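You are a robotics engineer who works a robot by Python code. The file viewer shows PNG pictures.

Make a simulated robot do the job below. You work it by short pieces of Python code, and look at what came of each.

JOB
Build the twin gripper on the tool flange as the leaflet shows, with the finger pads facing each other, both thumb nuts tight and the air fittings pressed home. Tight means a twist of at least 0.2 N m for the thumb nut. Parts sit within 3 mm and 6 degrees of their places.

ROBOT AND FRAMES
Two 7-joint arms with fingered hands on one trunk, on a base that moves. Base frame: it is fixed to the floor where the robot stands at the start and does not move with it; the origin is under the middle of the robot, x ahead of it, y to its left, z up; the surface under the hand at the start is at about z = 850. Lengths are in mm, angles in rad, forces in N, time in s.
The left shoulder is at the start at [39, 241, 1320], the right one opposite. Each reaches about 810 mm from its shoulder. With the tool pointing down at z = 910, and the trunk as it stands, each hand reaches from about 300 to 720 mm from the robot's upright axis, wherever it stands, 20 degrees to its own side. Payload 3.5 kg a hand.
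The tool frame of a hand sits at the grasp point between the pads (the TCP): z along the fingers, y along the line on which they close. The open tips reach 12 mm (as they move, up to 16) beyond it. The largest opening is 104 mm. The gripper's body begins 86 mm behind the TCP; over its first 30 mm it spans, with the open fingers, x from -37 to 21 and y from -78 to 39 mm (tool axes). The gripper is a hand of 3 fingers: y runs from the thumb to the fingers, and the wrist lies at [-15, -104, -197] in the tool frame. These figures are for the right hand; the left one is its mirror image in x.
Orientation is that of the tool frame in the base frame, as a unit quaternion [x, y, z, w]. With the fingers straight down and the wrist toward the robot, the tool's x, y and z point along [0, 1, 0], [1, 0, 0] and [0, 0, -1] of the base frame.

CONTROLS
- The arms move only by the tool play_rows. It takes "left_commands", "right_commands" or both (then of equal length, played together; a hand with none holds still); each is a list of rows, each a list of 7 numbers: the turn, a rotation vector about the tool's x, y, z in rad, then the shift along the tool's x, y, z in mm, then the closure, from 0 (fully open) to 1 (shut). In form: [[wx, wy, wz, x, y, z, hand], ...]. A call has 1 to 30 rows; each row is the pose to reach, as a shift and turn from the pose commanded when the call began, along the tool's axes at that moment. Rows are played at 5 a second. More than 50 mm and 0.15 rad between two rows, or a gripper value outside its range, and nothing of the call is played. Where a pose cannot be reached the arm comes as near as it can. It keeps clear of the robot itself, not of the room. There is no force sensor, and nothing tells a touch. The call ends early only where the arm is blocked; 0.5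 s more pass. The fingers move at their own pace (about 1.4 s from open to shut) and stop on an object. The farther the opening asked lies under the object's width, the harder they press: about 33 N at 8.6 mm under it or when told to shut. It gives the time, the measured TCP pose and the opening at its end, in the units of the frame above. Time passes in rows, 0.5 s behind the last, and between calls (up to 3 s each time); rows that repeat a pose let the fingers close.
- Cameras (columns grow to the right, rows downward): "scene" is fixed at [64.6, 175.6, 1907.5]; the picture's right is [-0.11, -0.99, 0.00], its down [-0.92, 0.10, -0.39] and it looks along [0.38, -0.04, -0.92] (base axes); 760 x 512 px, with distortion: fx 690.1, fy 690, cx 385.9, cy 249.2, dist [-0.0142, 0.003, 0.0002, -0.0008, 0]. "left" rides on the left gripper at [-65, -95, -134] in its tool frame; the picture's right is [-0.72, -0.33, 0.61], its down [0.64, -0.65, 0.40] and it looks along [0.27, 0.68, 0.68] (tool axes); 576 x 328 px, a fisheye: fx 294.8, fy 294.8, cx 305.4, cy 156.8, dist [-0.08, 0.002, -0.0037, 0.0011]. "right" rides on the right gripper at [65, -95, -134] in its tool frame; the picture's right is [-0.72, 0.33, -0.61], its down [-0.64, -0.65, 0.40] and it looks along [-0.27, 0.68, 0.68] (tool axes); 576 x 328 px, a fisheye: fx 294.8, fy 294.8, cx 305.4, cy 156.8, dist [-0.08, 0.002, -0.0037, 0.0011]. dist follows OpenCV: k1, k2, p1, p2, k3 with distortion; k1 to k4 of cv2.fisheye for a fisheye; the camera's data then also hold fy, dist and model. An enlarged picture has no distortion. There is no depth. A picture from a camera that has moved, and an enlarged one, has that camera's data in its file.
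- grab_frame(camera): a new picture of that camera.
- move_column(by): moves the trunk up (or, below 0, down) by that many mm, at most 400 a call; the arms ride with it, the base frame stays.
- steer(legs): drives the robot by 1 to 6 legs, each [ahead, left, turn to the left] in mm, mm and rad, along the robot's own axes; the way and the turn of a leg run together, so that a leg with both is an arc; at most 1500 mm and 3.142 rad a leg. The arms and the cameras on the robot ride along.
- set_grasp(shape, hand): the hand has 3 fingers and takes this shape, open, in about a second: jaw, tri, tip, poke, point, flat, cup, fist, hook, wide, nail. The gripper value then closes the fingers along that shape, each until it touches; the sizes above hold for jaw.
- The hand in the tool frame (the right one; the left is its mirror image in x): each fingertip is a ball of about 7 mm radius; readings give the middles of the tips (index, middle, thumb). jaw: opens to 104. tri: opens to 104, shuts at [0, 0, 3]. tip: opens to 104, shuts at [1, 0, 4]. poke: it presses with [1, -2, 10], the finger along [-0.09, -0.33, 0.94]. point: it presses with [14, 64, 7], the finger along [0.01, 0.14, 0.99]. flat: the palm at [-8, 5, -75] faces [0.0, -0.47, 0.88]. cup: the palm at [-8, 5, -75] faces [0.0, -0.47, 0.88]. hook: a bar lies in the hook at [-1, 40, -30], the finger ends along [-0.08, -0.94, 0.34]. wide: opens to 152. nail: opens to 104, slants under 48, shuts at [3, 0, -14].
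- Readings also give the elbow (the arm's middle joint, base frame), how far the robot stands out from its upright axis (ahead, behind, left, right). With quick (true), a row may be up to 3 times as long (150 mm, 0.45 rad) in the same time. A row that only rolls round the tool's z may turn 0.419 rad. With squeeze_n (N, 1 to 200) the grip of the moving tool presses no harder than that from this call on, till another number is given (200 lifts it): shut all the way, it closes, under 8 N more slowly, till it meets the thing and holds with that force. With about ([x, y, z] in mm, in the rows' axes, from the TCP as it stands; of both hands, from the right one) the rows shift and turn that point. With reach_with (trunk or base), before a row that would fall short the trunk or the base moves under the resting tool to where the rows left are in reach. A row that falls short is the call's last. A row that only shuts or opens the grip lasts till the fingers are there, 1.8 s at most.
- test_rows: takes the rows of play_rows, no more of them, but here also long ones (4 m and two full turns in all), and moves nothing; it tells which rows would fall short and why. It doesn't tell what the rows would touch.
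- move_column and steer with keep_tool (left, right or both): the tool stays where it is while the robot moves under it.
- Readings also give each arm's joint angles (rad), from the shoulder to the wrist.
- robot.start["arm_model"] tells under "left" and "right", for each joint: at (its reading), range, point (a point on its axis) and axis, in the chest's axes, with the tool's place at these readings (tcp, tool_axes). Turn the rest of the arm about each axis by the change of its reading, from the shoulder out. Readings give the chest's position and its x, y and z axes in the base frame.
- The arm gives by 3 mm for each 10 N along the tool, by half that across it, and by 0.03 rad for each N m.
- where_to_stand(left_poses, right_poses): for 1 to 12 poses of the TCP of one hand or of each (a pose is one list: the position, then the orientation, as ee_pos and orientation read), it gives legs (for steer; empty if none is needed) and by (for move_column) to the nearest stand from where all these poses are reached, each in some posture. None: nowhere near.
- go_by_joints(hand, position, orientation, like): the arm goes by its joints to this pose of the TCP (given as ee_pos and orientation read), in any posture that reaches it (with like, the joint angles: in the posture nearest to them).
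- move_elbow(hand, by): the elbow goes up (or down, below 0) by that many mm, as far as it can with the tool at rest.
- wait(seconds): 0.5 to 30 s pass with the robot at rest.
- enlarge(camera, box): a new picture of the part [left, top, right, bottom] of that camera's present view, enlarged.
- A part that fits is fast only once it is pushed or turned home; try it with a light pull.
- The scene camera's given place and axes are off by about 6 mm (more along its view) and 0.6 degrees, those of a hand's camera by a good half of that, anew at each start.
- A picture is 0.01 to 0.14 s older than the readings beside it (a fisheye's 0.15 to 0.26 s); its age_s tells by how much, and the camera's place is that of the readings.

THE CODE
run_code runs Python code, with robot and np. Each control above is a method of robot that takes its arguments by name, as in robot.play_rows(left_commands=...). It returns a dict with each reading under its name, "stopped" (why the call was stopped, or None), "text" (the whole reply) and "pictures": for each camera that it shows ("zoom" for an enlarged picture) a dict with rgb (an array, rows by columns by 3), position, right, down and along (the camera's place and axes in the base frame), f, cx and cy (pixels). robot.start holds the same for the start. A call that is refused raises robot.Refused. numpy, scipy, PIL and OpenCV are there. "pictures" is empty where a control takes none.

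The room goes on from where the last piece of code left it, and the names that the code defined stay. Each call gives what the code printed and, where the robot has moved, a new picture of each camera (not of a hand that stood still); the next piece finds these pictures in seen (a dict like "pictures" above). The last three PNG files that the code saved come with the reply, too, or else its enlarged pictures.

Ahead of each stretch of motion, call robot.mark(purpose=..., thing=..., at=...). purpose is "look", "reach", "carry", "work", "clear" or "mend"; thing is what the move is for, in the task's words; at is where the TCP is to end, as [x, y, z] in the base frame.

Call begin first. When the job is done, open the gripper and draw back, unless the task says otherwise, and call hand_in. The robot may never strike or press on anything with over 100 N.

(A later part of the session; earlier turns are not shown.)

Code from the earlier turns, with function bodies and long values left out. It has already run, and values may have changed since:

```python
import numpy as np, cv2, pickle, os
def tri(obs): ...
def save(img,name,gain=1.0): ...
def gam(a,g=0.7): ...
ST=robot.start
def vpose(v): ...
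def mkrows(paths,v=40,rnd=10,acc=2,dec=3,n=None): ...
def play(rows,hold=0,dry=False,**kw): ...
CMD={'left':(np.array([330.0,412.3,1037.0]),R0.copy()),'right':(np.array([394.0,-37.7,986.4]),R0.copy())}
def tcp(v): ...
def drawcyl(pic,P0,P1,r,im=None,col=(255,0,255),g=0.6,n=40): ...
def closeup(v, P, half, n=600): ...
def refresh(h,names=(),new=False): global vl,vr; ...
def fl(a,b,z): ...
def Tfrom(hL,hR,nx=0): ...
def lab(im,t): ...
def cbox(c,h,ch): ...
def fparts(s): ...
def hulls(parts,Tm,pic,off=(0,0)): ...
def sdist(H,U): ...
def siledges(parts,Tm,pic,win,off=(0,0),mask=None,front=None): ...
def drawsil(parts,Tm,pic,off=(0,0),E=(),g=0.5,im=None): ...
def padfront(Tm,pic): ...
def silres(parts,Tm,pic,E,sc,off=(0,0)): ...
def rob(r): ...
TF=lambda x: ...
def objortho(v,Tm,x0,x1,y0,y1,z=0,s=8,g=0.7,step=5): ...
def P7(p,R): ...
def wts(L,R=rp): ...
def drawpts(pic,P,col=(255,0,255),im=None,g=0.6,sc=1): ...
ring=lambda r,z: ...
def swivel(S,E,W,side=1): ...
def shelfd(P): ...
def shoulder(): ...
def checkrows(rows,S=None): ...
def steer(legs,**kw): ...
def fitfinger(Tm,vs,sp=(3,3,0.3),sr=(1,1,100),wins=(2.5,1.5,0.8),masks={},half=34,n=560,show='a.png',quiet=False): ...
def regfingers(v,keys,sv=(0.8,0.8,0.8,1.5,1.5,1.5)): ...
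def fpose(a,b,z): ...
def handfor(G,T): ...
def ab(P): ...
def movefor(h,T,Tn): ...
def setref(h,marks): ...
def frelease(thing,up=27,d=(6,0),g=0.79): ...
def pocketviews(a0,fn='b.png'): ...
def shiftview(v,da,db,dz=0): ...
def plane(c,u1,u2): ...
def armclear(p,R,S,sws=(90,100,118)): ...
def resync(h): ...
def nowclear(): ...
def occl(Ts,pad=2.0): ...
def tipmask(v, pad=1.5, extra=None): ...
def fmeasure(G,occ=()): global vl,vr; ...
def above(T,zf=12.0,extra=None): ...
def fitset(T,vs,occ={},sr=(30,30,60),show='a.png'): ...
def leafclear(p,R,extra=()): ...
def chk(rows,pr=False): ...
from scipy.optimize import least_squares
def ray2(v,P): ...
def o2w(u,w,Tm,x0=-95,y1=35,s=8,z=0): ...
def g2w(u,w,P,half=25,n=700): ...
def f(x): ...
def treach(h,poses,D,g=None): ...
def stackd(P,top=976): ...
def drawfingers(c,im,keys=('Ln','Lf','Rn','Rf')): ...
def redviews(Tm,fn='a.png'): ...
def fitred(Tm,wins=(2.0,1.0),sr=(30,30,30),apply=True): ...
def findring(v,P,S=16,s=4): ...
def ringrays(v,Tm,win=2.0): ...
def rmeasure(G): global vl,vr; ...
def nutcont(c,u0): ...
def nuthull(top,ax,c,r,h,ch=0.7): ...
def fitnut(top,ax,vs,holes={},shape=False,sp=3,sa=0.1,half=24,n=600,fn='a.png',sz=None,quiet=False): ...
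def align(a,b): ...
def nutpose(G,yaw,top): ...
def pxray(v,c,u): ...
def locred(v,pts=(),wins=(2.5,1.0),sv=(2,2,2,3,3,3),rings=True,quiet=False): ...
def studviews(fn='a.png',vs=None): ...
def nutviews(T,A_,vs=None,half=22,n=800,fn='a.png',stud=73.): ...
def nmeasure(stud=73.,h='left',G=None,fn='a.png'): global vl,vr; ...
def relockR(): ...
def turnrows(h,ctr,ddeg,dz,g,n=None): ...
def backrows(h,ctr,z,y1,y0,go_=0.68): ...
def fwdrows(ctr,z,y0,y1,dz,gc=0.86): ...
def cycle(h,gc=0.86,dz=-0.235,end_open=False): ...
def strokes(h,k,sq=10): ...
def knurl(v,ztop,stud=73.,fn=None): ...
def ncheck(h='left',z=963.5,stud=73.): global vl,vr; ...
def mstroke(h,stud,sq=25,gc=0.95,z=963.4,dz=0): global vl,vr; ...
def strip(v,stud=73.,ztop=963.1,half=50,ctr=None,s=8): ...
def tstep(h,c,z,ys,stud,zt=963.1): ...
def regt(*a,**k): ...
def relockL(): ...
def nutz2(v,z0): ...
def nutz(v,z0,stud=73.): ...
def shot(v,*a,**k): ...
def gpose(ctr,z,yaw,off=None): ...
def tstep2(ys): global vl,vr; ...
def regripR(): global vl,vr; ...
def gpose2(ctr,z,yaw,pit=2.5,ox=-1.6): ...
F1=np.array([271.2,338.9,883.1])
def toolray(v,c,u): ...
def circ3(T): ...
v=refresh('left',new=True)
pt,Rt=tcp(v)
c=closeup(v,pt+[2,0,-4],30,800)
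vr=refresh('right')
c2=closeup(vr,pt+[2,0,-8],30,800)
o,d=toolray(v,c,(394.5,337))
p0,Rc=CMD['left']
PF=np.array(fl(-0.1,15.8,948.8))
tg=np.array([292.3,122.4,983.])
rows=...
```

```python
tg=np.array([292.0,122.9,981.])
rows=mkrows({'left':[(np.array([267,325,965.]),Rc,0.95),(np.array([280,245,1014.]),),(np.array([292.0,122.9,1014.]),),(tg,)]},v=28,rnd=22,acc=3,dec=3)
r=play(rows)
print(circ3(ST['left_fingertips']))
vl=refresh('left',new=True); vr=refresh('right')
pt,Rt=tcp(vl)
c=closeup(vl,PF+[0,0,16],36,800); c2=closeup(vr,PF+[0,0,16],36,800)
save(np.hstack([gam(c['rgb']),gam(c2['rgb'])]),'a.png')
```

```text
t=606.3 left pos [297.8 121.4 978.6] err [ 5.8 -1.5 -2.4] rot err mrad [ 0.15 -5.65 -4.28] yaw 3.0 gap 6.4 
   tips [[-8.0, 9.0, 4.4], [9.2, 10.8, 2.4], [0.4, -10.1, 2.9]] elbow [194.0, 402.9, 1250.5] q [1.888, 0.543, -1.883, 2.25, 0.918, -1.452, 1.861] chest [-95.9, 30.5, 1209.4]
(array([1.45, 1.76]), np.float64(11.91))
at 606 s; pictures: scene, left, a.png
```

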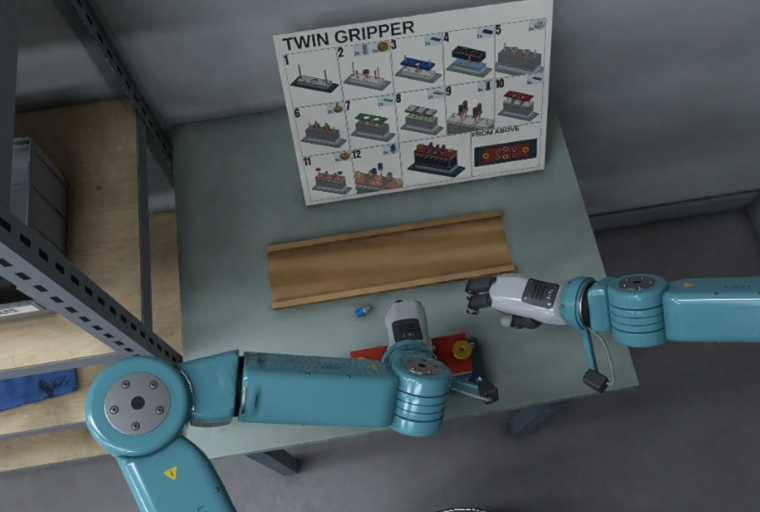

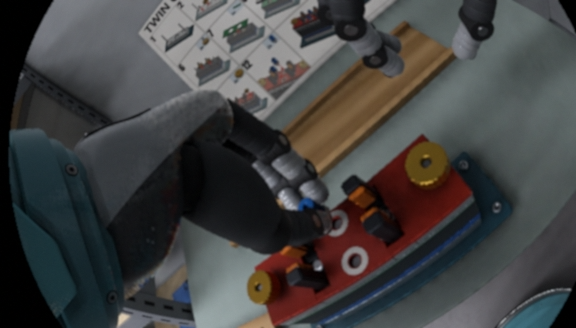

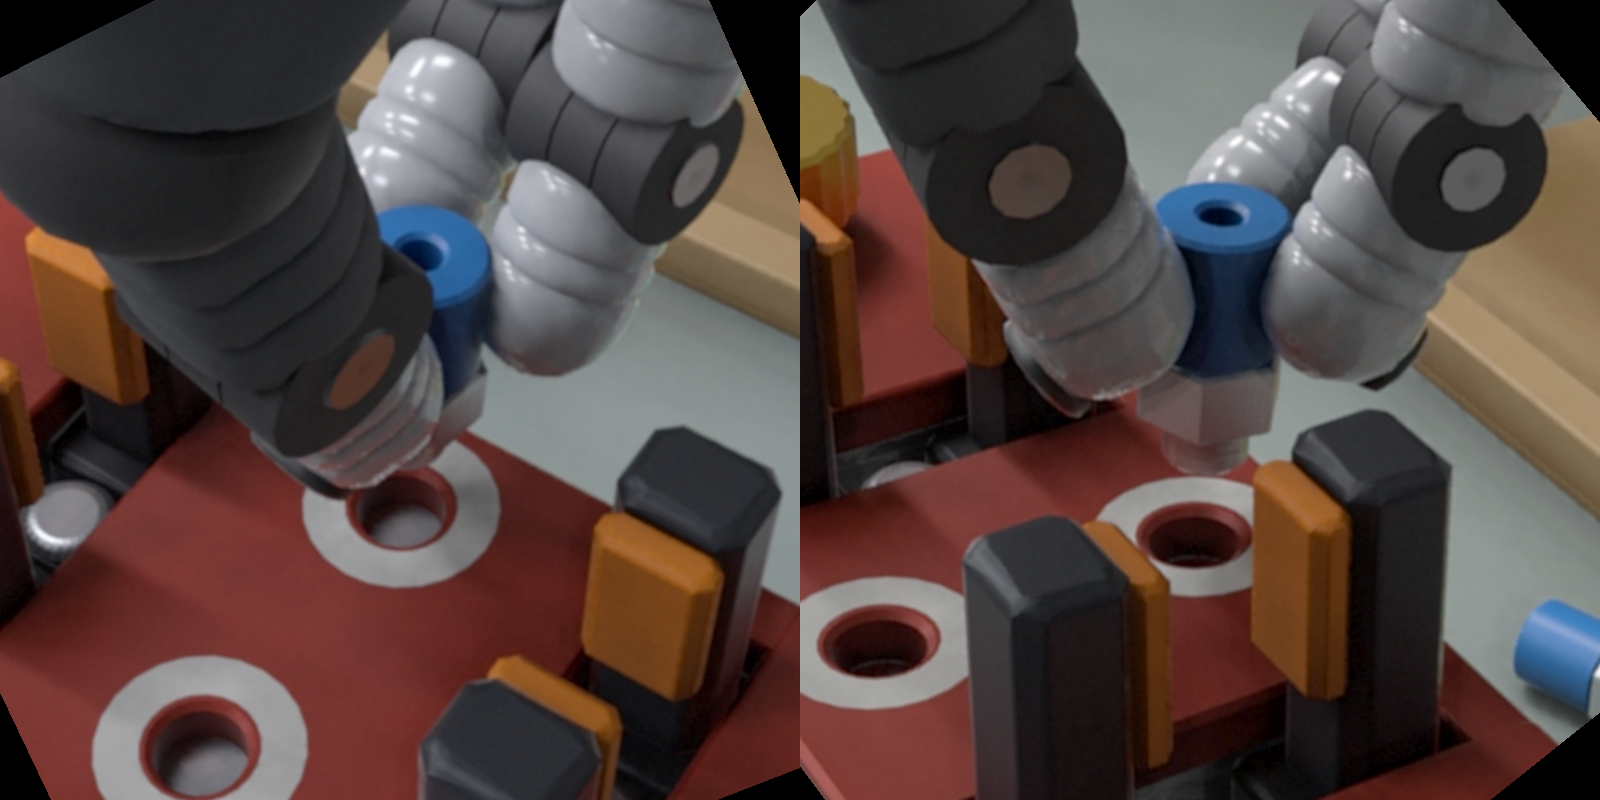

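```python
locred(vl,wins=(4,2,1.0)); locred(vr,wins=(4,2,1.0))
c=closeup(vl,PF+[0,0,15],22,800); c2=closeup(vr,PF+[0,0,15],22,800)
a=drawcyl(c,PF,PF+[0,0,0.01],9.5); a=drawcyl(c,PF,PF+[0,0,0.01],5.25,im=a)
b=drawcyl(c2,PF,PF+[0,0,0.01],9.5); b=drawcyl(c2,PF,PF+[0,0,0.01],5.25,im=b)
save(np.hstack([a,b]),'a.png')
print(tcp(vl)[0],vpose(vl)[0],vpose(vr)[0])
```

```text
L333 e [-0.91 -0.49  1.33 -0.52 -1.22  1.13] tcp-cmd [ 6.05 -1.09 -0.39] rings [0.71, 1.0] long1:25:-0.15 short1:10:0.05 long-1:38:-0.05 short-1:7:0.05 pts [0.02, 0.05]
R334 e [-0.56 -0.38  0.21 -1.45  0.01  0.18] tcp-cmd [ 3.92 -0.49 -0.49] rings [0.49, 0.81] long1:14:-0.02 short1:16:0.00 long-1:39:-0.05 short-1:11:-0.10 pts [0.03]
[298.05 121.81 980.61] [ 200.98   49.9  1114.81] [ 198.38  -74.19 1106.14]
at 606 s; pictures: a.png
```

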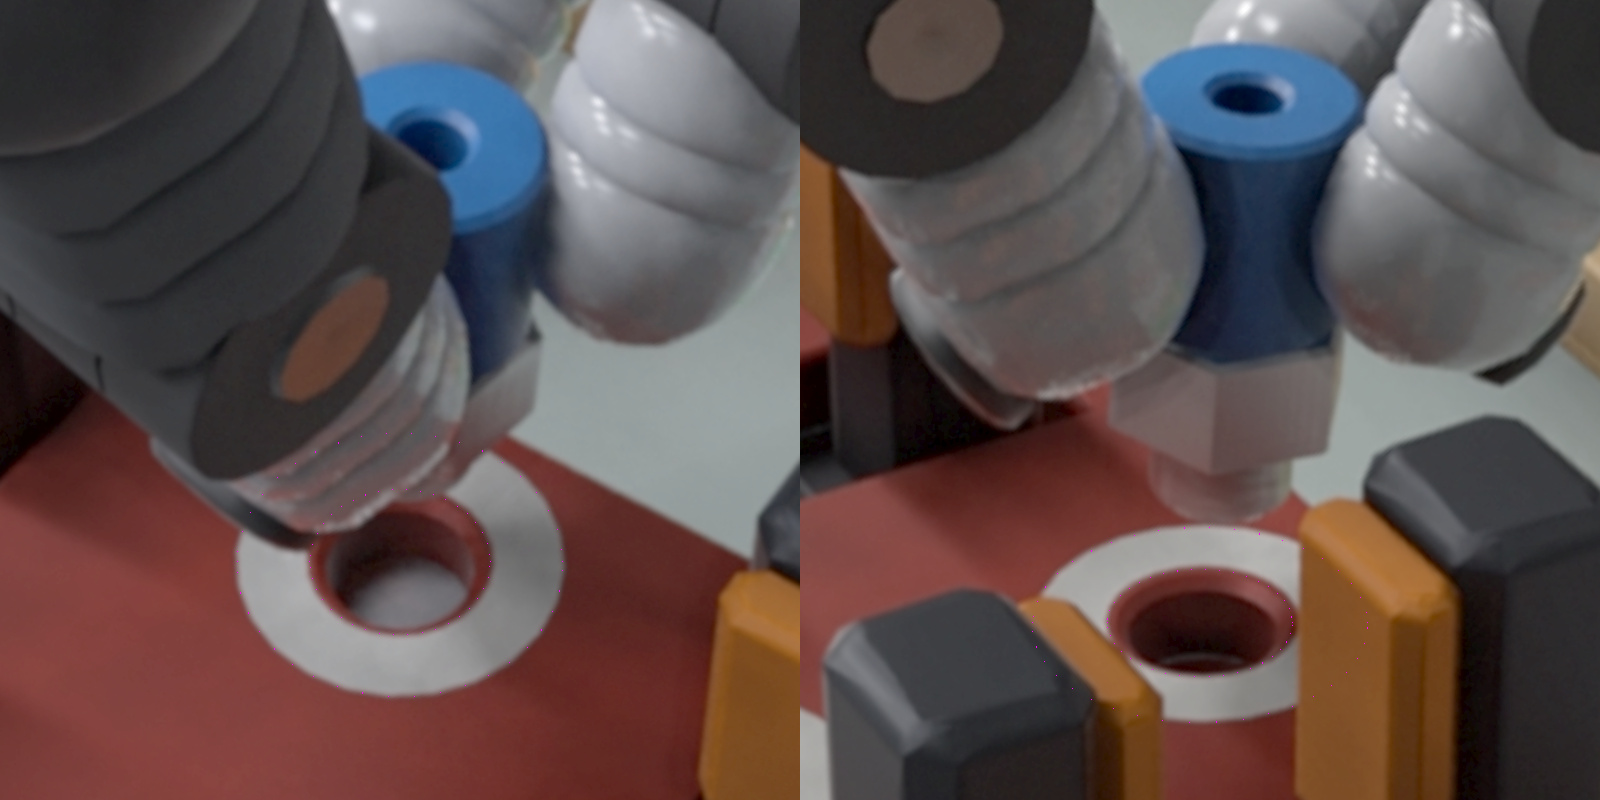

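```python
T=tri([((434,141),c),((449,94),c2)]); print(T)
T=np.array(T[0] if isinstance(T,tuple) else T); print(T-PF, T-tcp(vl)[0])
def drawfit(cc,T,ax,im=None,ph=0,col=(255,0,255)):
    ax=np.array(ax,float); ax/=np.linalg.norm(ax)  # ax: from top toward the spigot
    im=drawcyl(cc,T,T+13.5*ax,6.15,im=im,col=col,n=60); im=drawcyl(cc,T+19.6*ax,T+25.5*ax,4,im=im,col=(0,255,0),n=60)
    im=drawcyl(cc,T+13.5*ax,T+19.6*ax,6.9,im=im,col=(255,255,0),n=30); return im
# spigot: on the right view's ray, 25.5 from the top
def onray(cc,u,T,L):
    d=cc['along']+(u[0]-cc['cx'])/cc['f']*cc['right']+(u[1]-cc['cy'])/cc['f']*cc['down']; d/=np.linalg.norm(d); o=cc['position']
    t0=(T-o)@d; q=o+t0*d; h=np.linalg.norm(q-T); s=np.sqrt(max(L*L-h*h,0)); return q+s*d,q-s*d
S=onray(c2,(421,482),T,25.5)[0]; print('S',S-PF,(S-T)/25.5)
save(np.hstack([drawfit(c,T,S-T),drawfit(c2,T,S-T)]),'a.png')
```

```text
(array([301.01, 122.46, 982.33]), array([0.05, 0.05]))
[ 2.83 -0.1  33.53] [2.96 0.65 1.72]
S [2.05 1.44 8.09] [-0.03  0.06 -1.  ]
at 606 s; pictures: a.png
```

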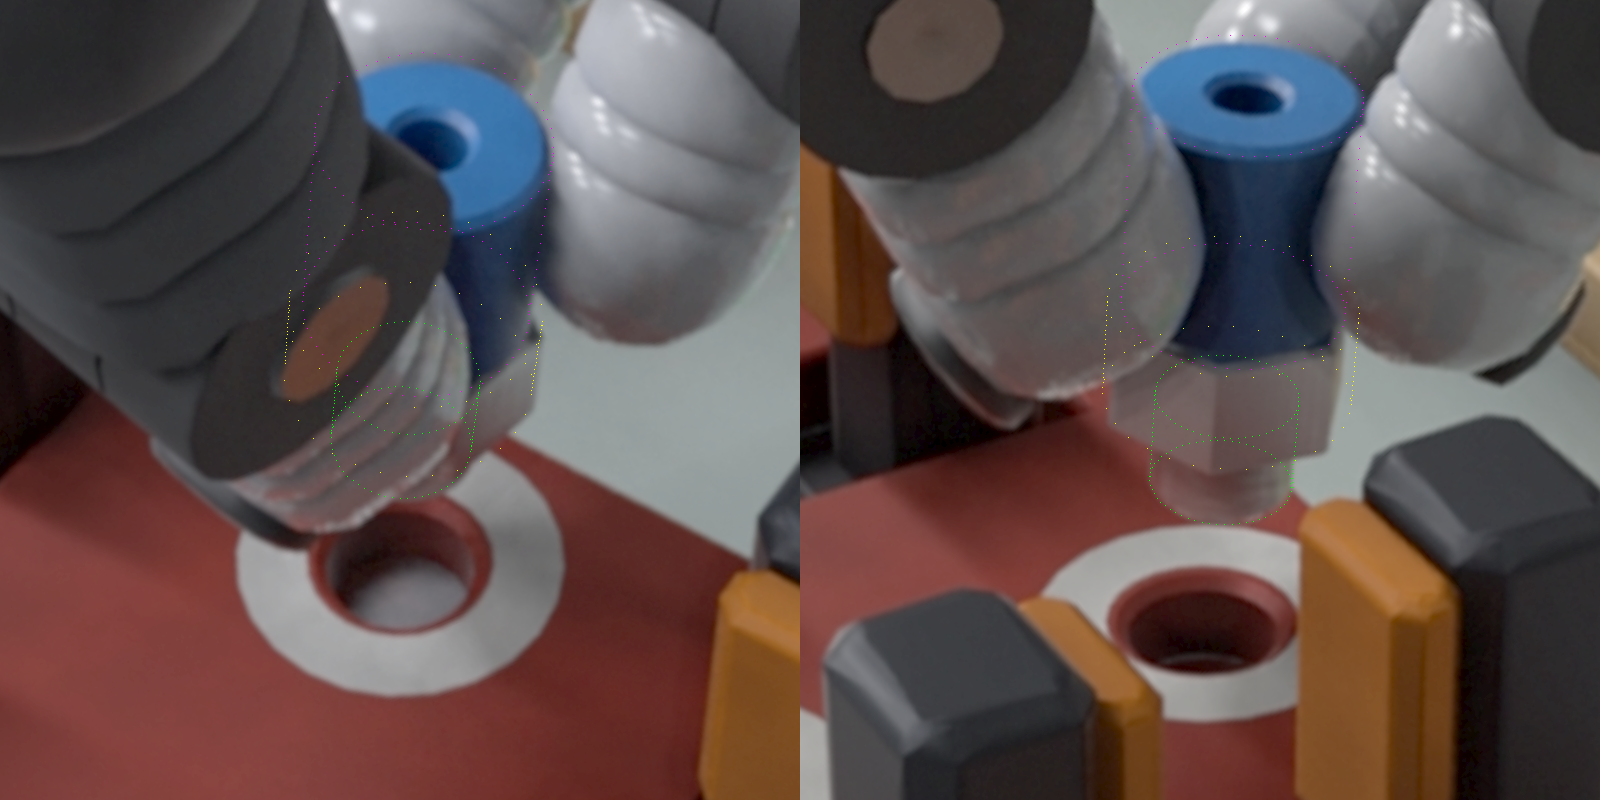

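```python
p0,Rc=CMD['left']
r=play({'left':[(p0+[-1.4,-0.6,-2],Rc,0.95),(p0+[-2.3,-1.0,-4.5],Rc,0.95),(p0+[-2.3,-1.0,-6.5],Rc,0.95)]})
def look2(P,half=22):
    global vl,vr,c,c2
    vl=refresh('left'); vr=refresh('right')
    locred(vl,wins=(4,2,1.0)); locred(vr,wins=(2,1.0))
    c=closeup(vl,P,half,800); c2=closeup(vr,P,half,800)
    save(np.hstack([gam(c['rgb'],0.6),gam(c2['rgb'],0.6)]),'a.png')
tp0=tcp(vl)[0].copy(); T0=T.copy(); S0=S.copy()
look2(PF+[0,0,15])
dd=tcp(vl)[0]-tp0; print(dd,'S',S0+dd-PF)
save(np.hstack([drawfit(c,T0+dd,S0-T0),drawfit(c2,T0+dd,S0-T0)]),'a.png')
```

```text
t=607.3 left pos [296.3 121.3 973.3] err [ 6.6 -0.6 -1.2] rot err mrad [ 0.15 -5.65 -7.11] yaw 3.0 gap 6.4 
   tips [[-8.0, 9.0, 4.4], [9.2, 10.8, 2.4], [0.4, -10.1, 2.9]] elbow [192.6, 399.8, 1246.9] q [1.873, 0.539, -1.892, 2.257, 0.899, -1.457, 1.876] chest [-95.9, 30.5, 1209.4]
L335 e [-0.99 -0.41  0.47 -0.1  -1.46  0.9 ] tcp-cmd [ 4.81 -0.82 -0.51] rings [0.5, 1.0] long1:20:-0.15 short1:9:0.05 long-1:40:-0.10 short-1:8:0.08 pts [0.07]
R336 e [-0.59 -0.43  0.16 -1.54  0.08  0.11] tcp-cmd [ 3.98 -0.57 -0.57] rings [0.39, 0.81] long1:14:0.00 short1:16:0.00 long-1:39:-0.05 short-1:9:-0.10 pts [0.03]
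[-3.53 -0.73 -6.62] S [-1.48  0.71  1.47]
at 607 s; pictures: scene, left, a.png
```

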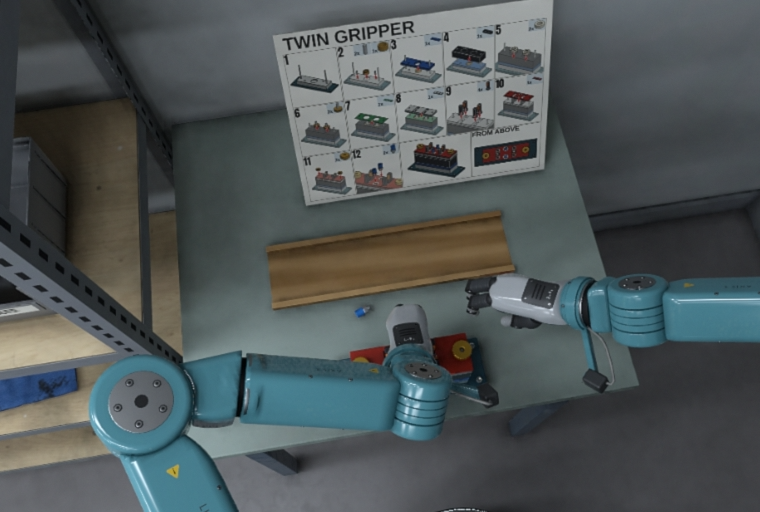

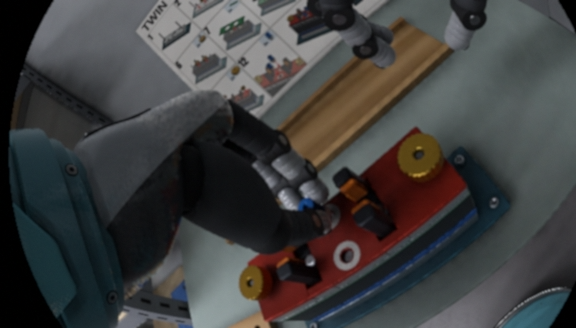

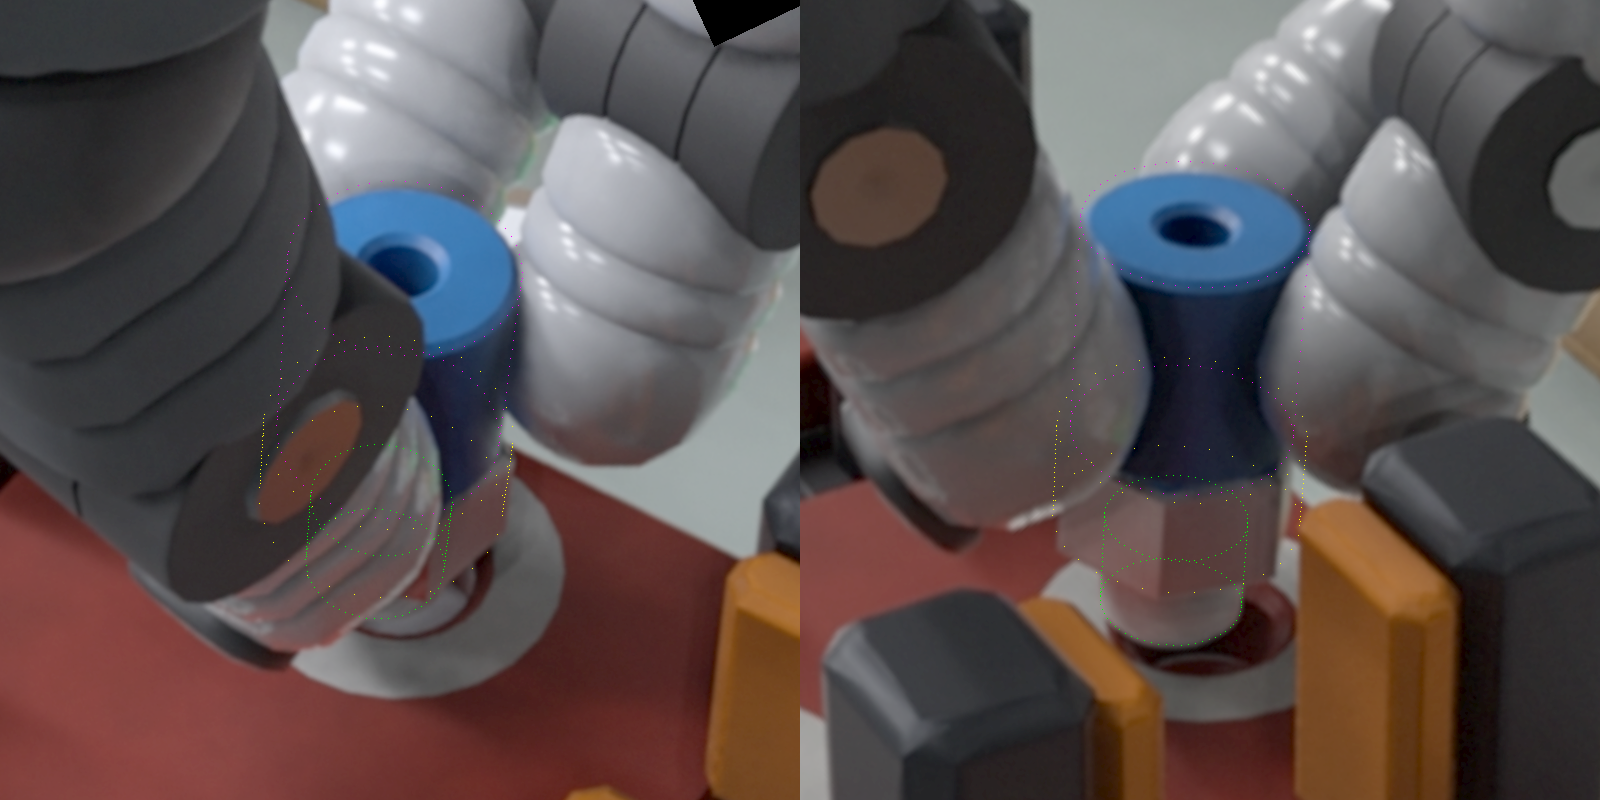

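```python
p0,Rc=CMD['left']
r=play({'left':[(p0+[1.2,-0.7,-0.2],Rc,0.95),(p0+[1.2,-0.7,-1.2],Rc,0.95),(p0+[1.2,-0.7,-3],Rc,0.95),(p0+[1.2,-0.7,-4.8],Rc,0.95)]})
look2(PF+[0,0,12])
dd=tcp(vl)[0]-tp0; print(dd,'S',S0+dd-PF)
save(np.hstack([drawfit(c,T0+dd,S0-T0),drawfit(c2,T0+dd,S0-T0)]),'a.png')
```

```text
t=608.5 left pos [296.7 120.4 968.5] err [ 5.8 -0.8 -1.2] rot err mrad [ 0.15 -5.65 -4.28] yaw 3.0 gap 6.4 
   tips [[-9.4, 8.7, 3.6], [9.2, 10.8, 2.4], [0.4, -10.1, 2.9]] elbow [197.4, 399.0, 1242.6] q [1.862, 0.532, -1.897, 2.248, 0.885, -1.456, 1.878] chest [-95.8, 30.5, 1209.4]
L337 e [-0.65  0.2   3.12 -0.04 -1.74  1.92] tcp-cmd [ 5.29 -1.13  0.63] rings [0.49, 1.0] long1:19:-0.20 short1:9:0.00 long-1:39:-0.05 short-1:8:0.03 pts [0.07]
R338 e [-0.66 -0.45  0.4  -1.5   0.08  0.14] tcp-cmd [ 3.89 -0.58 -0.44] rings [0.32, 0.81] long1:14:0.00 short1:16:0.00 long-1:39:-0.05 short-1:9:-0.10 pts [0.03]
[ -1.86  -1.74 -10.28] S [ 0.19 -0.29 -2.19]
at 608 s; pictures: scene, left, a.png
```

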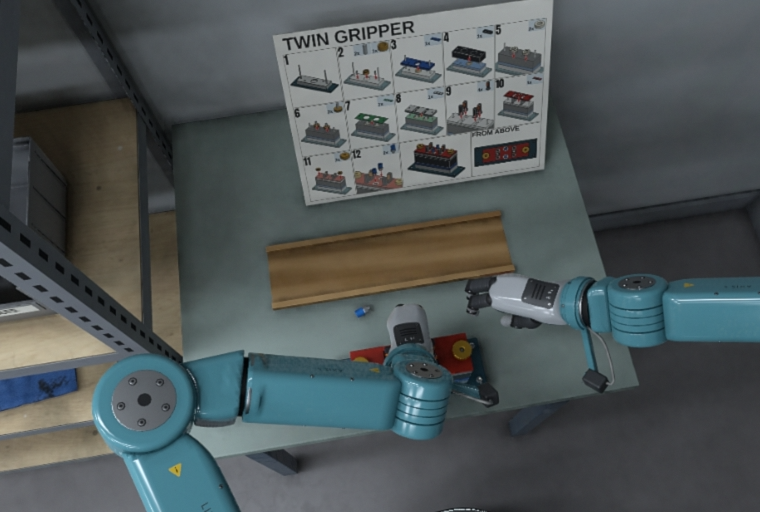

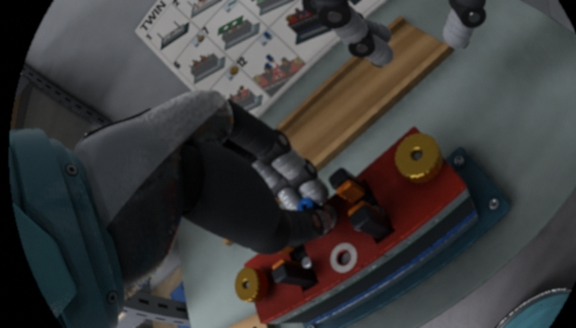

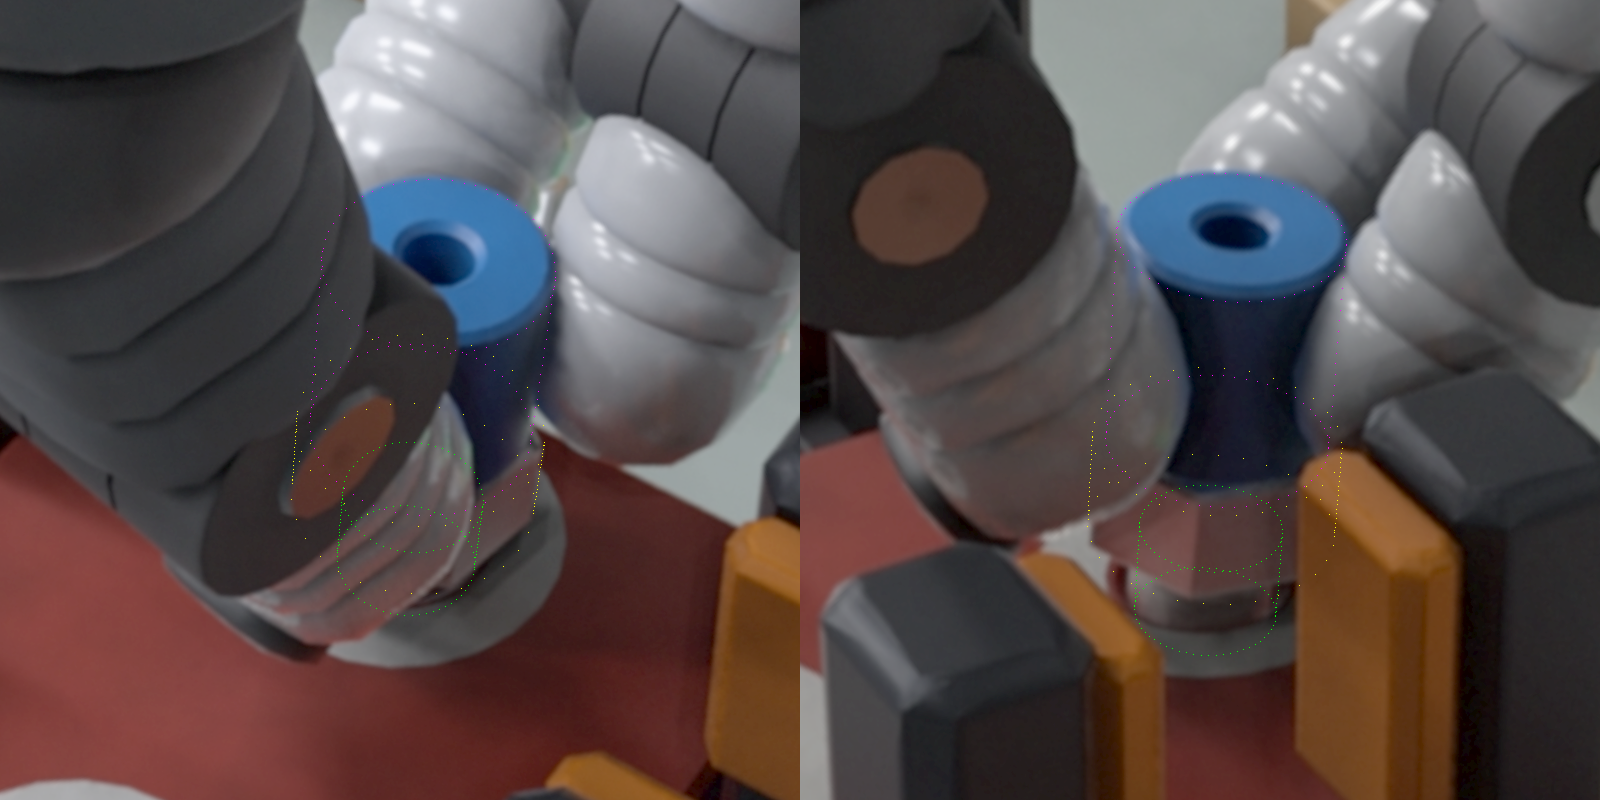

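```python
T=np.array(tri([((438,256),c),((433,227),c2)])[0]); print('top',T-PF)
p0,Rc=CMD['left']
robot.mark(purpose='work',thing='air fitting',at=list(map(float,PF+[-2,0,17.5])))
r=play({'left':[(p0+[-0.1,0.5,-1.6],Rc,0.95),(p0+[-0.2,0.9,-3.2],Rc,0.95),(p0+[-0.2,1.0,-4.8],Rc,0.95)]})
look2(PF+[0,0,12])
```

```text
top [ 1.11 -1.67 23.71]
t=609.5 left pos [295.1 121.7 966. ] err [ 4.4 -0.5  1.1] rot err mrad [ 0.15 -5.65 -7.11] yaw 3.0 gap 5.8 
   tips [[-9.7, 7.4, 3.1], [8.6, 10.7, 4.3], [-0.1, -9.4, 2.8]] elbow [195.6, 399.9, 1239.1] q [1.852, 0.538, -1.904, 2.251, 0.871, -1.452, 1.881] chest [-96.2, 30.3, 1209.5]
L339 e [-0.15 -0.53  0.7  -0.17 -1.23  0.34] tcp-cmd [ 4.64 -0.85  0.58] rings [0.41, 1.0] long1:17:-0.10 short1:9:0.05 long-1:40:-0.10 short-1:9:0.00 pts [0.06]
R340 e [-0.58 -0.5   0.22 -1.33 -0.07  0.03] tcp-cmd [ 3.73 -0.72 -0.44] rings [0.28, 0.82] long1:15:0.00 short1:16:0.00 long-1:39:-0.05 short-1:8:-0.05 pts [0.03]
at 610 s; pictures: scene, left, a.png
```

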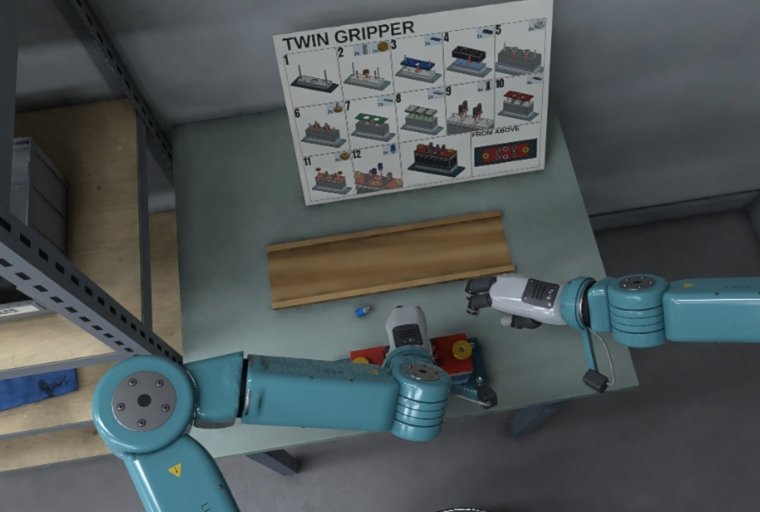

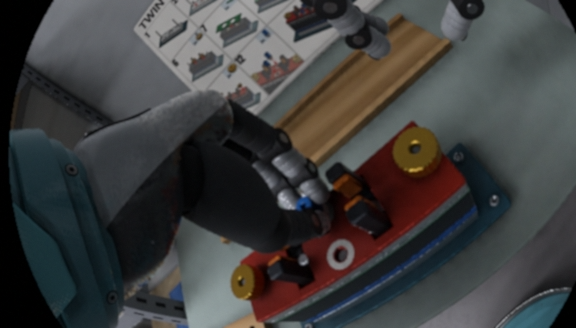

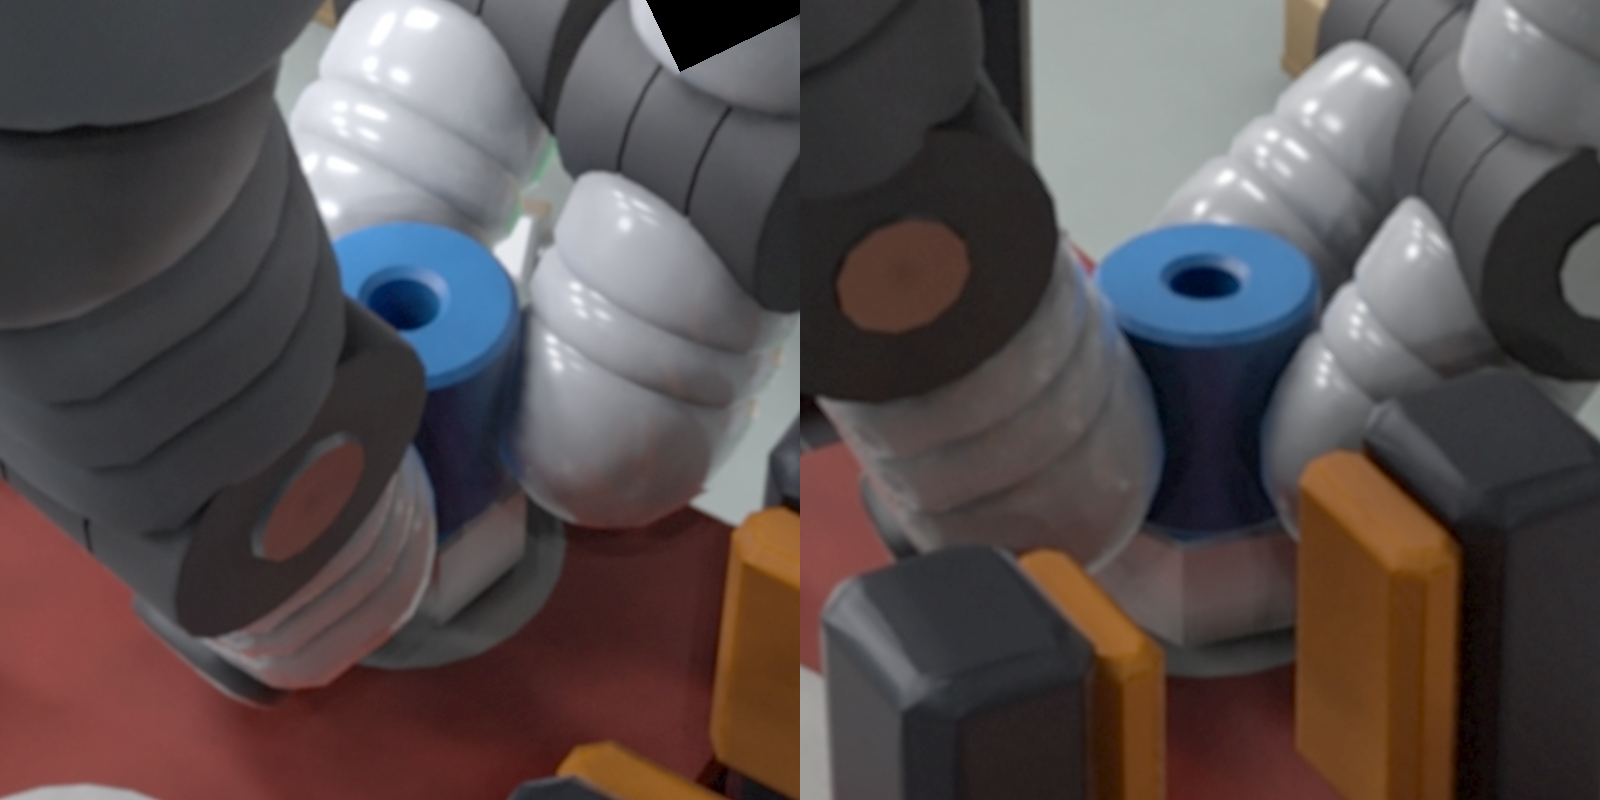

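```python
T=np.array(tri([((403,301),c),((405,277),c2)])[0]); print('top',T-PF)
# with the top on the port's axis, each camera alone gives the height
def zaxis(cc,u,P):
    d=cc['along']+(u[0]-cc['cx'])/cc['f']*cc['right']+(u[1]-cc['cy'])/cc['f']*cc['down']; o=cc['position']
    t=((P-o)[:2]@d[:2])/(d[:2]@d[:2]); return (o+t*d-P).round(2)
print(zaxis(c,(403,301),PF),zaxis(c2,(405,277),PF))
```

```text
top [ 0.2  -0.09 19.89]
[ 0.09 -0.13 19.92] [ 0.24 -0.12 19.96]
at 610 s; pictures: none, as the robot has not moved
```

```python
p0,Rc=CMD['left']; PI=p0.copy()
r=play({'left':[(p0,Rc,0.99),(p0+[0,0,-1.5],Rc,0.99),(p0+[0,0,-3.5],Rc,0.99),(p0+[0,0,-5.5],Rc,0.99),(p0+[0,0,-7],Rc,0.99)]},squeeze_n=24)
look2(PF+[0,0,12])
```

```text
t=611.4 left pos [297.8 121.4 964.9] err [ 7.1 -0.8  7. ] rot err mrad [ -2.31 -19.86  -1.45] yaw 3.0 gap 5.2 
   tips [[-9.4, 6.4, 2.9], [10.2, 10.6, 2.6], [-0.2, -0.5, 0.2]] elbow [195.6, 399.2, 1238.6] q [1.847, 0.536, -1.904, 2.244, 0.857, -1.456, 1.883] chest [-97.3, 29.4, 1208.8]
L341 e [-1.26  0.29 -1.06 -1.08 -1.28 -0.98] tcp-cmd [ 6.81 -1.02  7.2 ] rings [0.63, 1.0] long1:19:-0.15 short1:9:0.05 long-1:38:-0.10 short-1:9:0.00 pts [0.01, 0.02]
R342 e [-0.89 -1.23  0.78 -1.64 -0.05  0.34] tcp-cmd [ 3.43 -0.59 -0.59] rings [0.28, 0.82] long1:14:-0.05 short1:16:0.00 long-1:39:-0.05 short-1:10:-0.12 pts [0.03]
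at 611 s; pictures: scene, a.png
```

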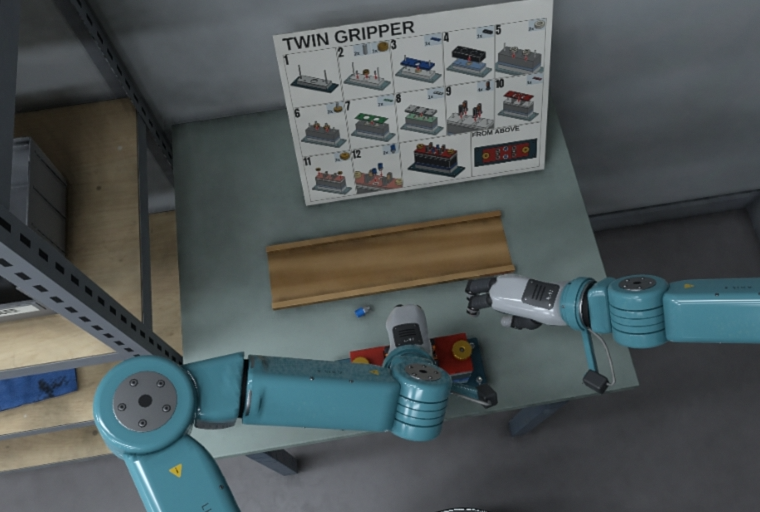

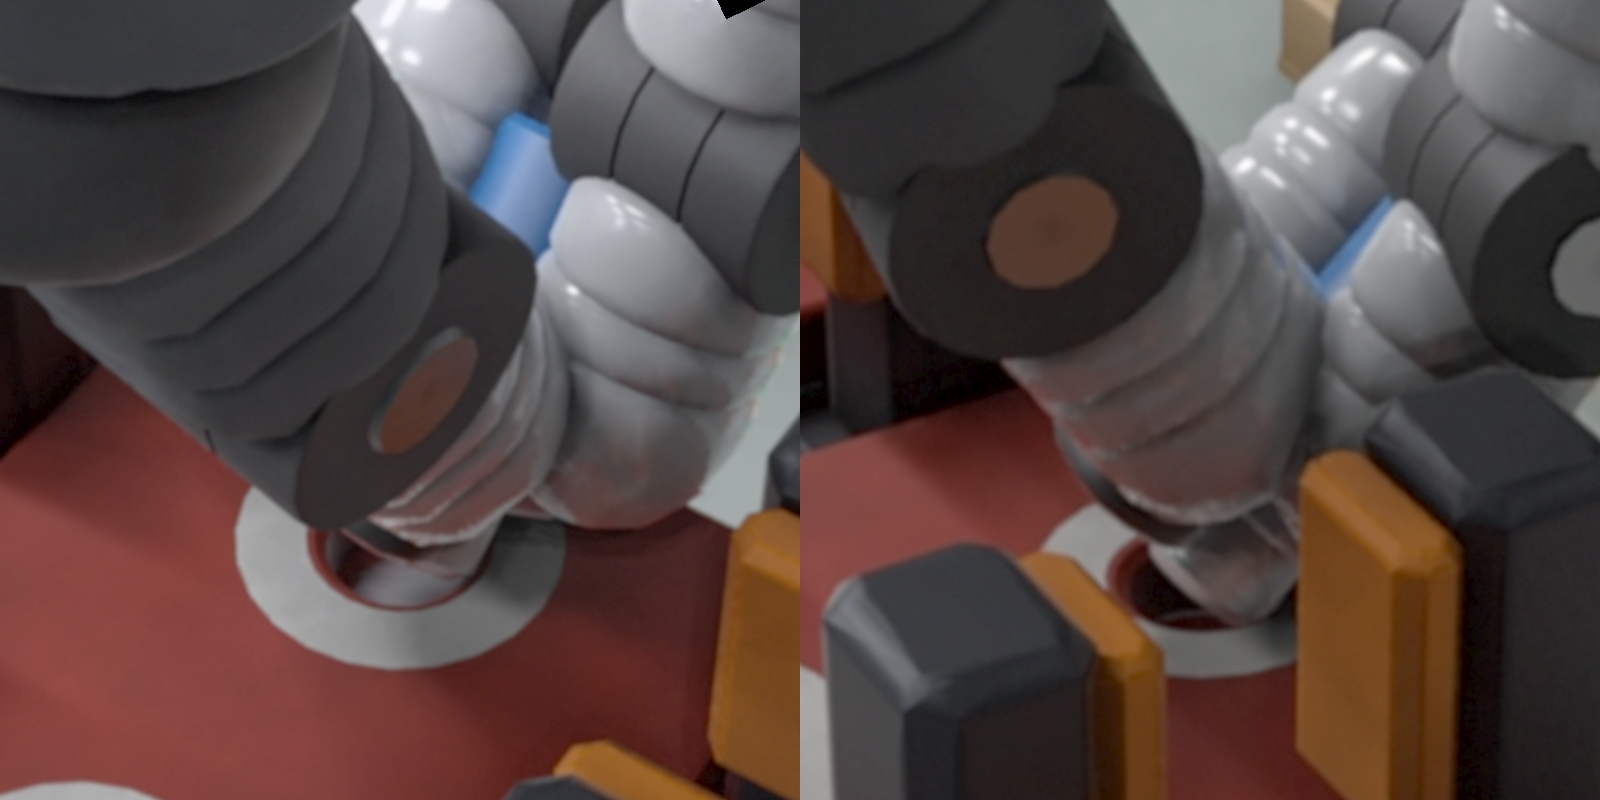

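```python
c=closeup(vl,PF+[6,0,12],26,900); c2=closeup(vr,PF+[6,0,12],26,900)
save(gam(c['rgb'],0.55),'a.png'); save(gam(c2['rgb'],0.55),'b.png')
z=robot.enlarge(camera='scene',box=[365,290,455,360])['pictures']['zoom']; save(gam(z['rgb']),'z.png')
print(tcp(vl))
```

```text
(array([297.51, 121.18, 965.1 ]), array([[-0.05,  1.  ,  0.02],
       [ 1.  ,  0.05, -0.  ],
       [-0.  ,  0.02, -1.  ]]))
at 611 s; pictures: a.png, b.png, z.png
```

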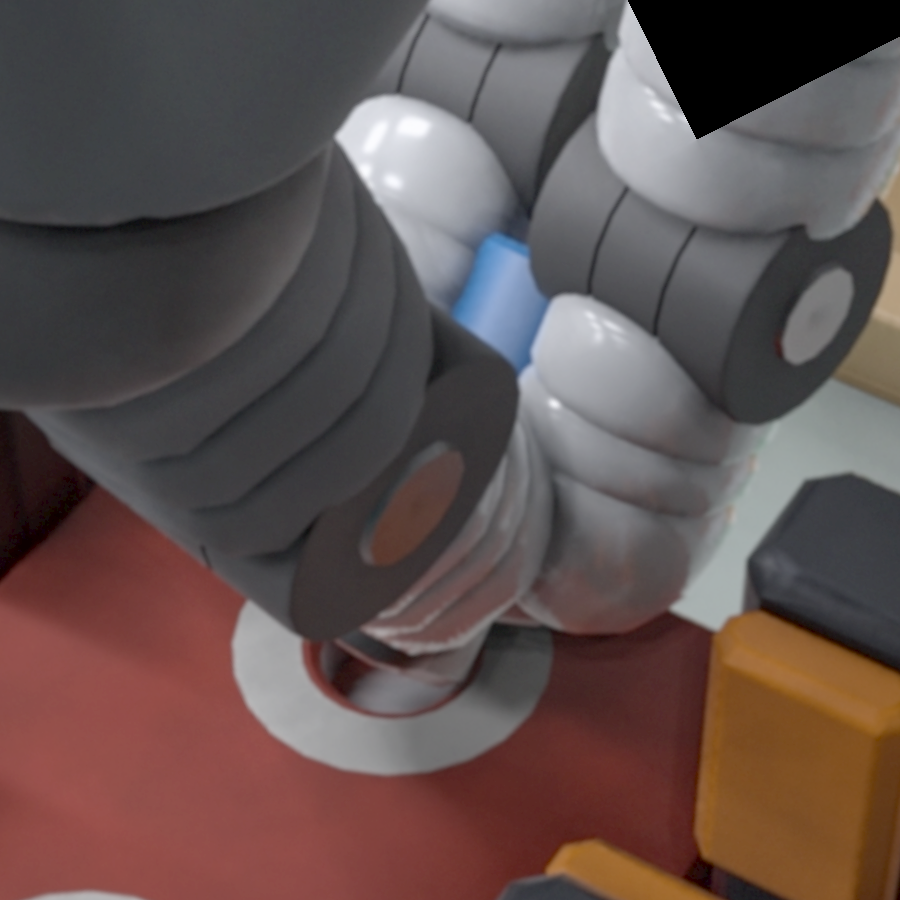

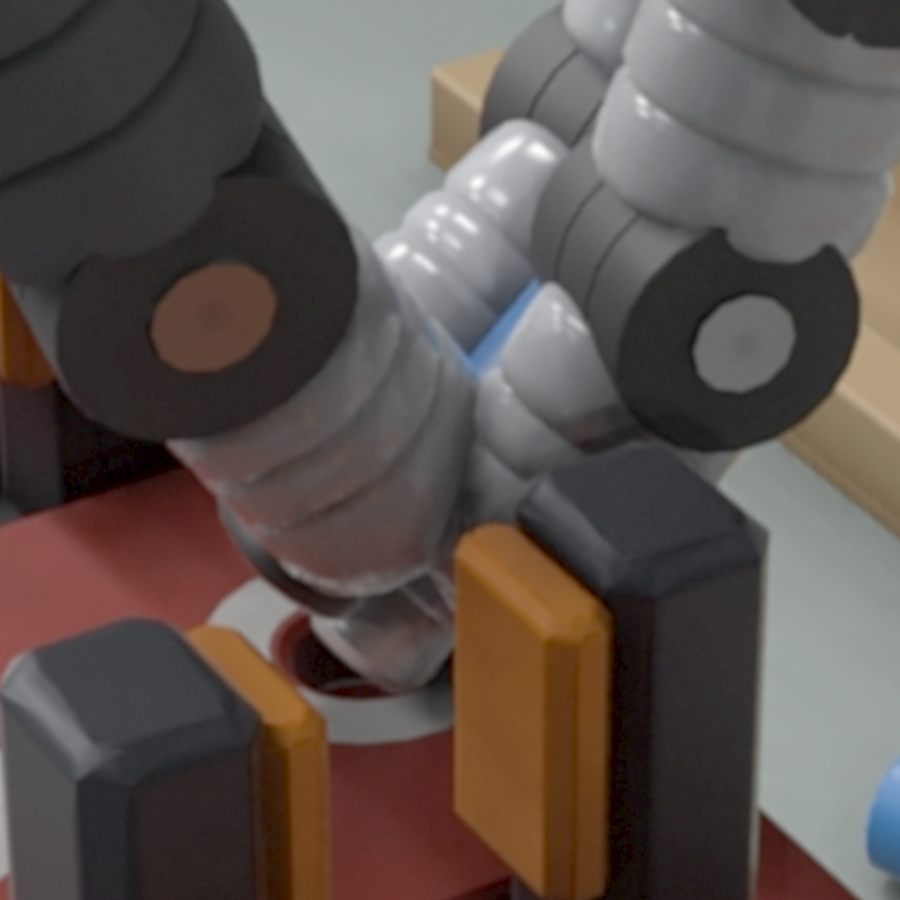

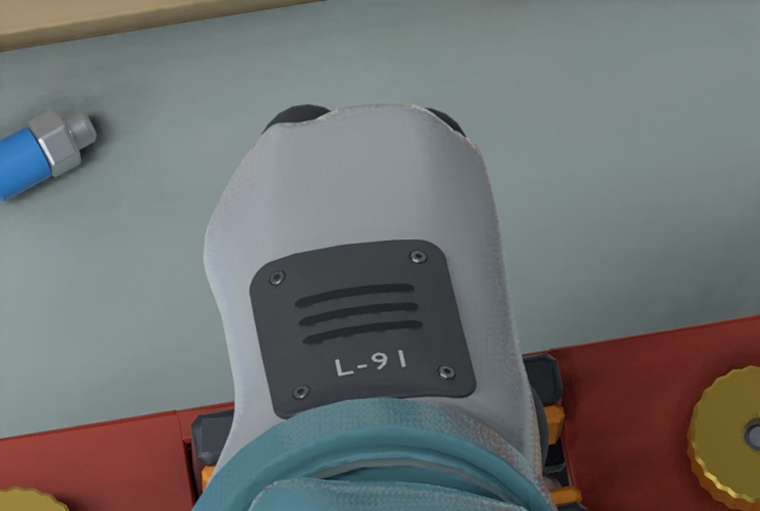

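```python
def cray(cc,u):
    d=cc['along']+(u[0]-cc['cx'])/cc['f']*cc['right']+(u[1]-cc['cy'])/cc['f']*cc['down']; return cc['position'],d/np.linalg.norm(d)
def fitpose(sil,rim,x0):
    # x: spigot tip (3), tilt toward +x and +y (deg)
    def axis(x):
        u=np.array([np.tan(np.radians(x[3])),np.tan(np.radians(x[4])),1.]); return u/np.linalg.norm(u)
    def f(x):
        S=PF+x[:3]; u=axis(x); r=[]
        for cc,px,rad in sil:
            o,d=cray(cc,px); n=np.cross(d,u); n/=np.linalg.norm(n); r.append(abs((o-S)@n)-rad)
        a=np.cross(u,[0,1,0]); a/=np.linalg.norm(a); b=np.cross(u,a); t=np.linspace(0,2*np.pi,720)
        for cc,px,s,rad in rim:
            o,d=cray(cc,px); Q=S+s*u+rad*(np.cos(t)[:,None]*a+np.sin(t)[:,None]*b); r.append(np.linalg.norm(np.cross(Q-o,d),axis=1).min())
        return np.array(r)
    q=least_squares(f,np.array(x0,float),diff_step=1e-2,x_scale=[1,1,1,3,3]); return PF+q.x[:3],axis(q.x),q
sil=[(c2,(472,362),6.15),(c2,(535,282),6.15),(c,(455,312),6.15),(c,(486,245),6.15),(c2,(430,678),4),(c2,(450,653),4),(c2,(322,614),4),(c,(488,630),4),(c,(472,665),4)]
rim=[(c,(503,236),25.3,6.0),(c,(526,245),25.3,6.0),(c2,(330,651),0.2,3.8),(c2,(370,682),0.2,3.8),(c2,(402,692),0.2,3.8),(c,(420,682),0.2,3.8),(c,(450,683),0.2,3.8)]
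S,u,q=fitpose(sil,rim,[2,0.5,2.3,40,2]); print(q.x.round(2),q.fun.round(2))
Tt=S+25.5*u
save(np.hstack([drawfit(c,Tt,-u),drawfit(c2,Tt,-u)]),'a.png')
pt,Rt=tcp(vl)
for nm,tp in zip(('index','middle','thumb'),ST['left_fingertips']):
    P=pt+Rt@np.array(tp); w=P-S; s=w@u; pr=w-s*u; n=np.cross(u,[0,1,0]); n/=np.linalg.norm(n)
    print(nm,(P-PF).round(1),'s',round(s,1),'n',round(pr@n,1),'lat',round(pr@np.cross(n,u),1),'dist',np.linalg.norm(pr).round(1))
print(n)
```

```text
[-0.12 -0.45 -0.56 42.58 -4.82] [-0.09  0.02 -0.1   0.01 -0.26 -0.29 -0.47  0.04  0.13  0.12  0.24  0.2   0.06  0.38  0.02  0.29]
index [  6.3 -10.4  13.5] s 15.3 n 4.8 lat -9.0 dist 10.3
middle [ 9.4  9.4 13.9] s 16.4 n 2.7 lat 10.9 dist 11.2
thumb [-1.2 -1.6 16.1] s 11.6 n 12.0 lat -0.4 dist 12.0
[-0.74  0.    0.68]
at 611 s; pictures: a.png
```

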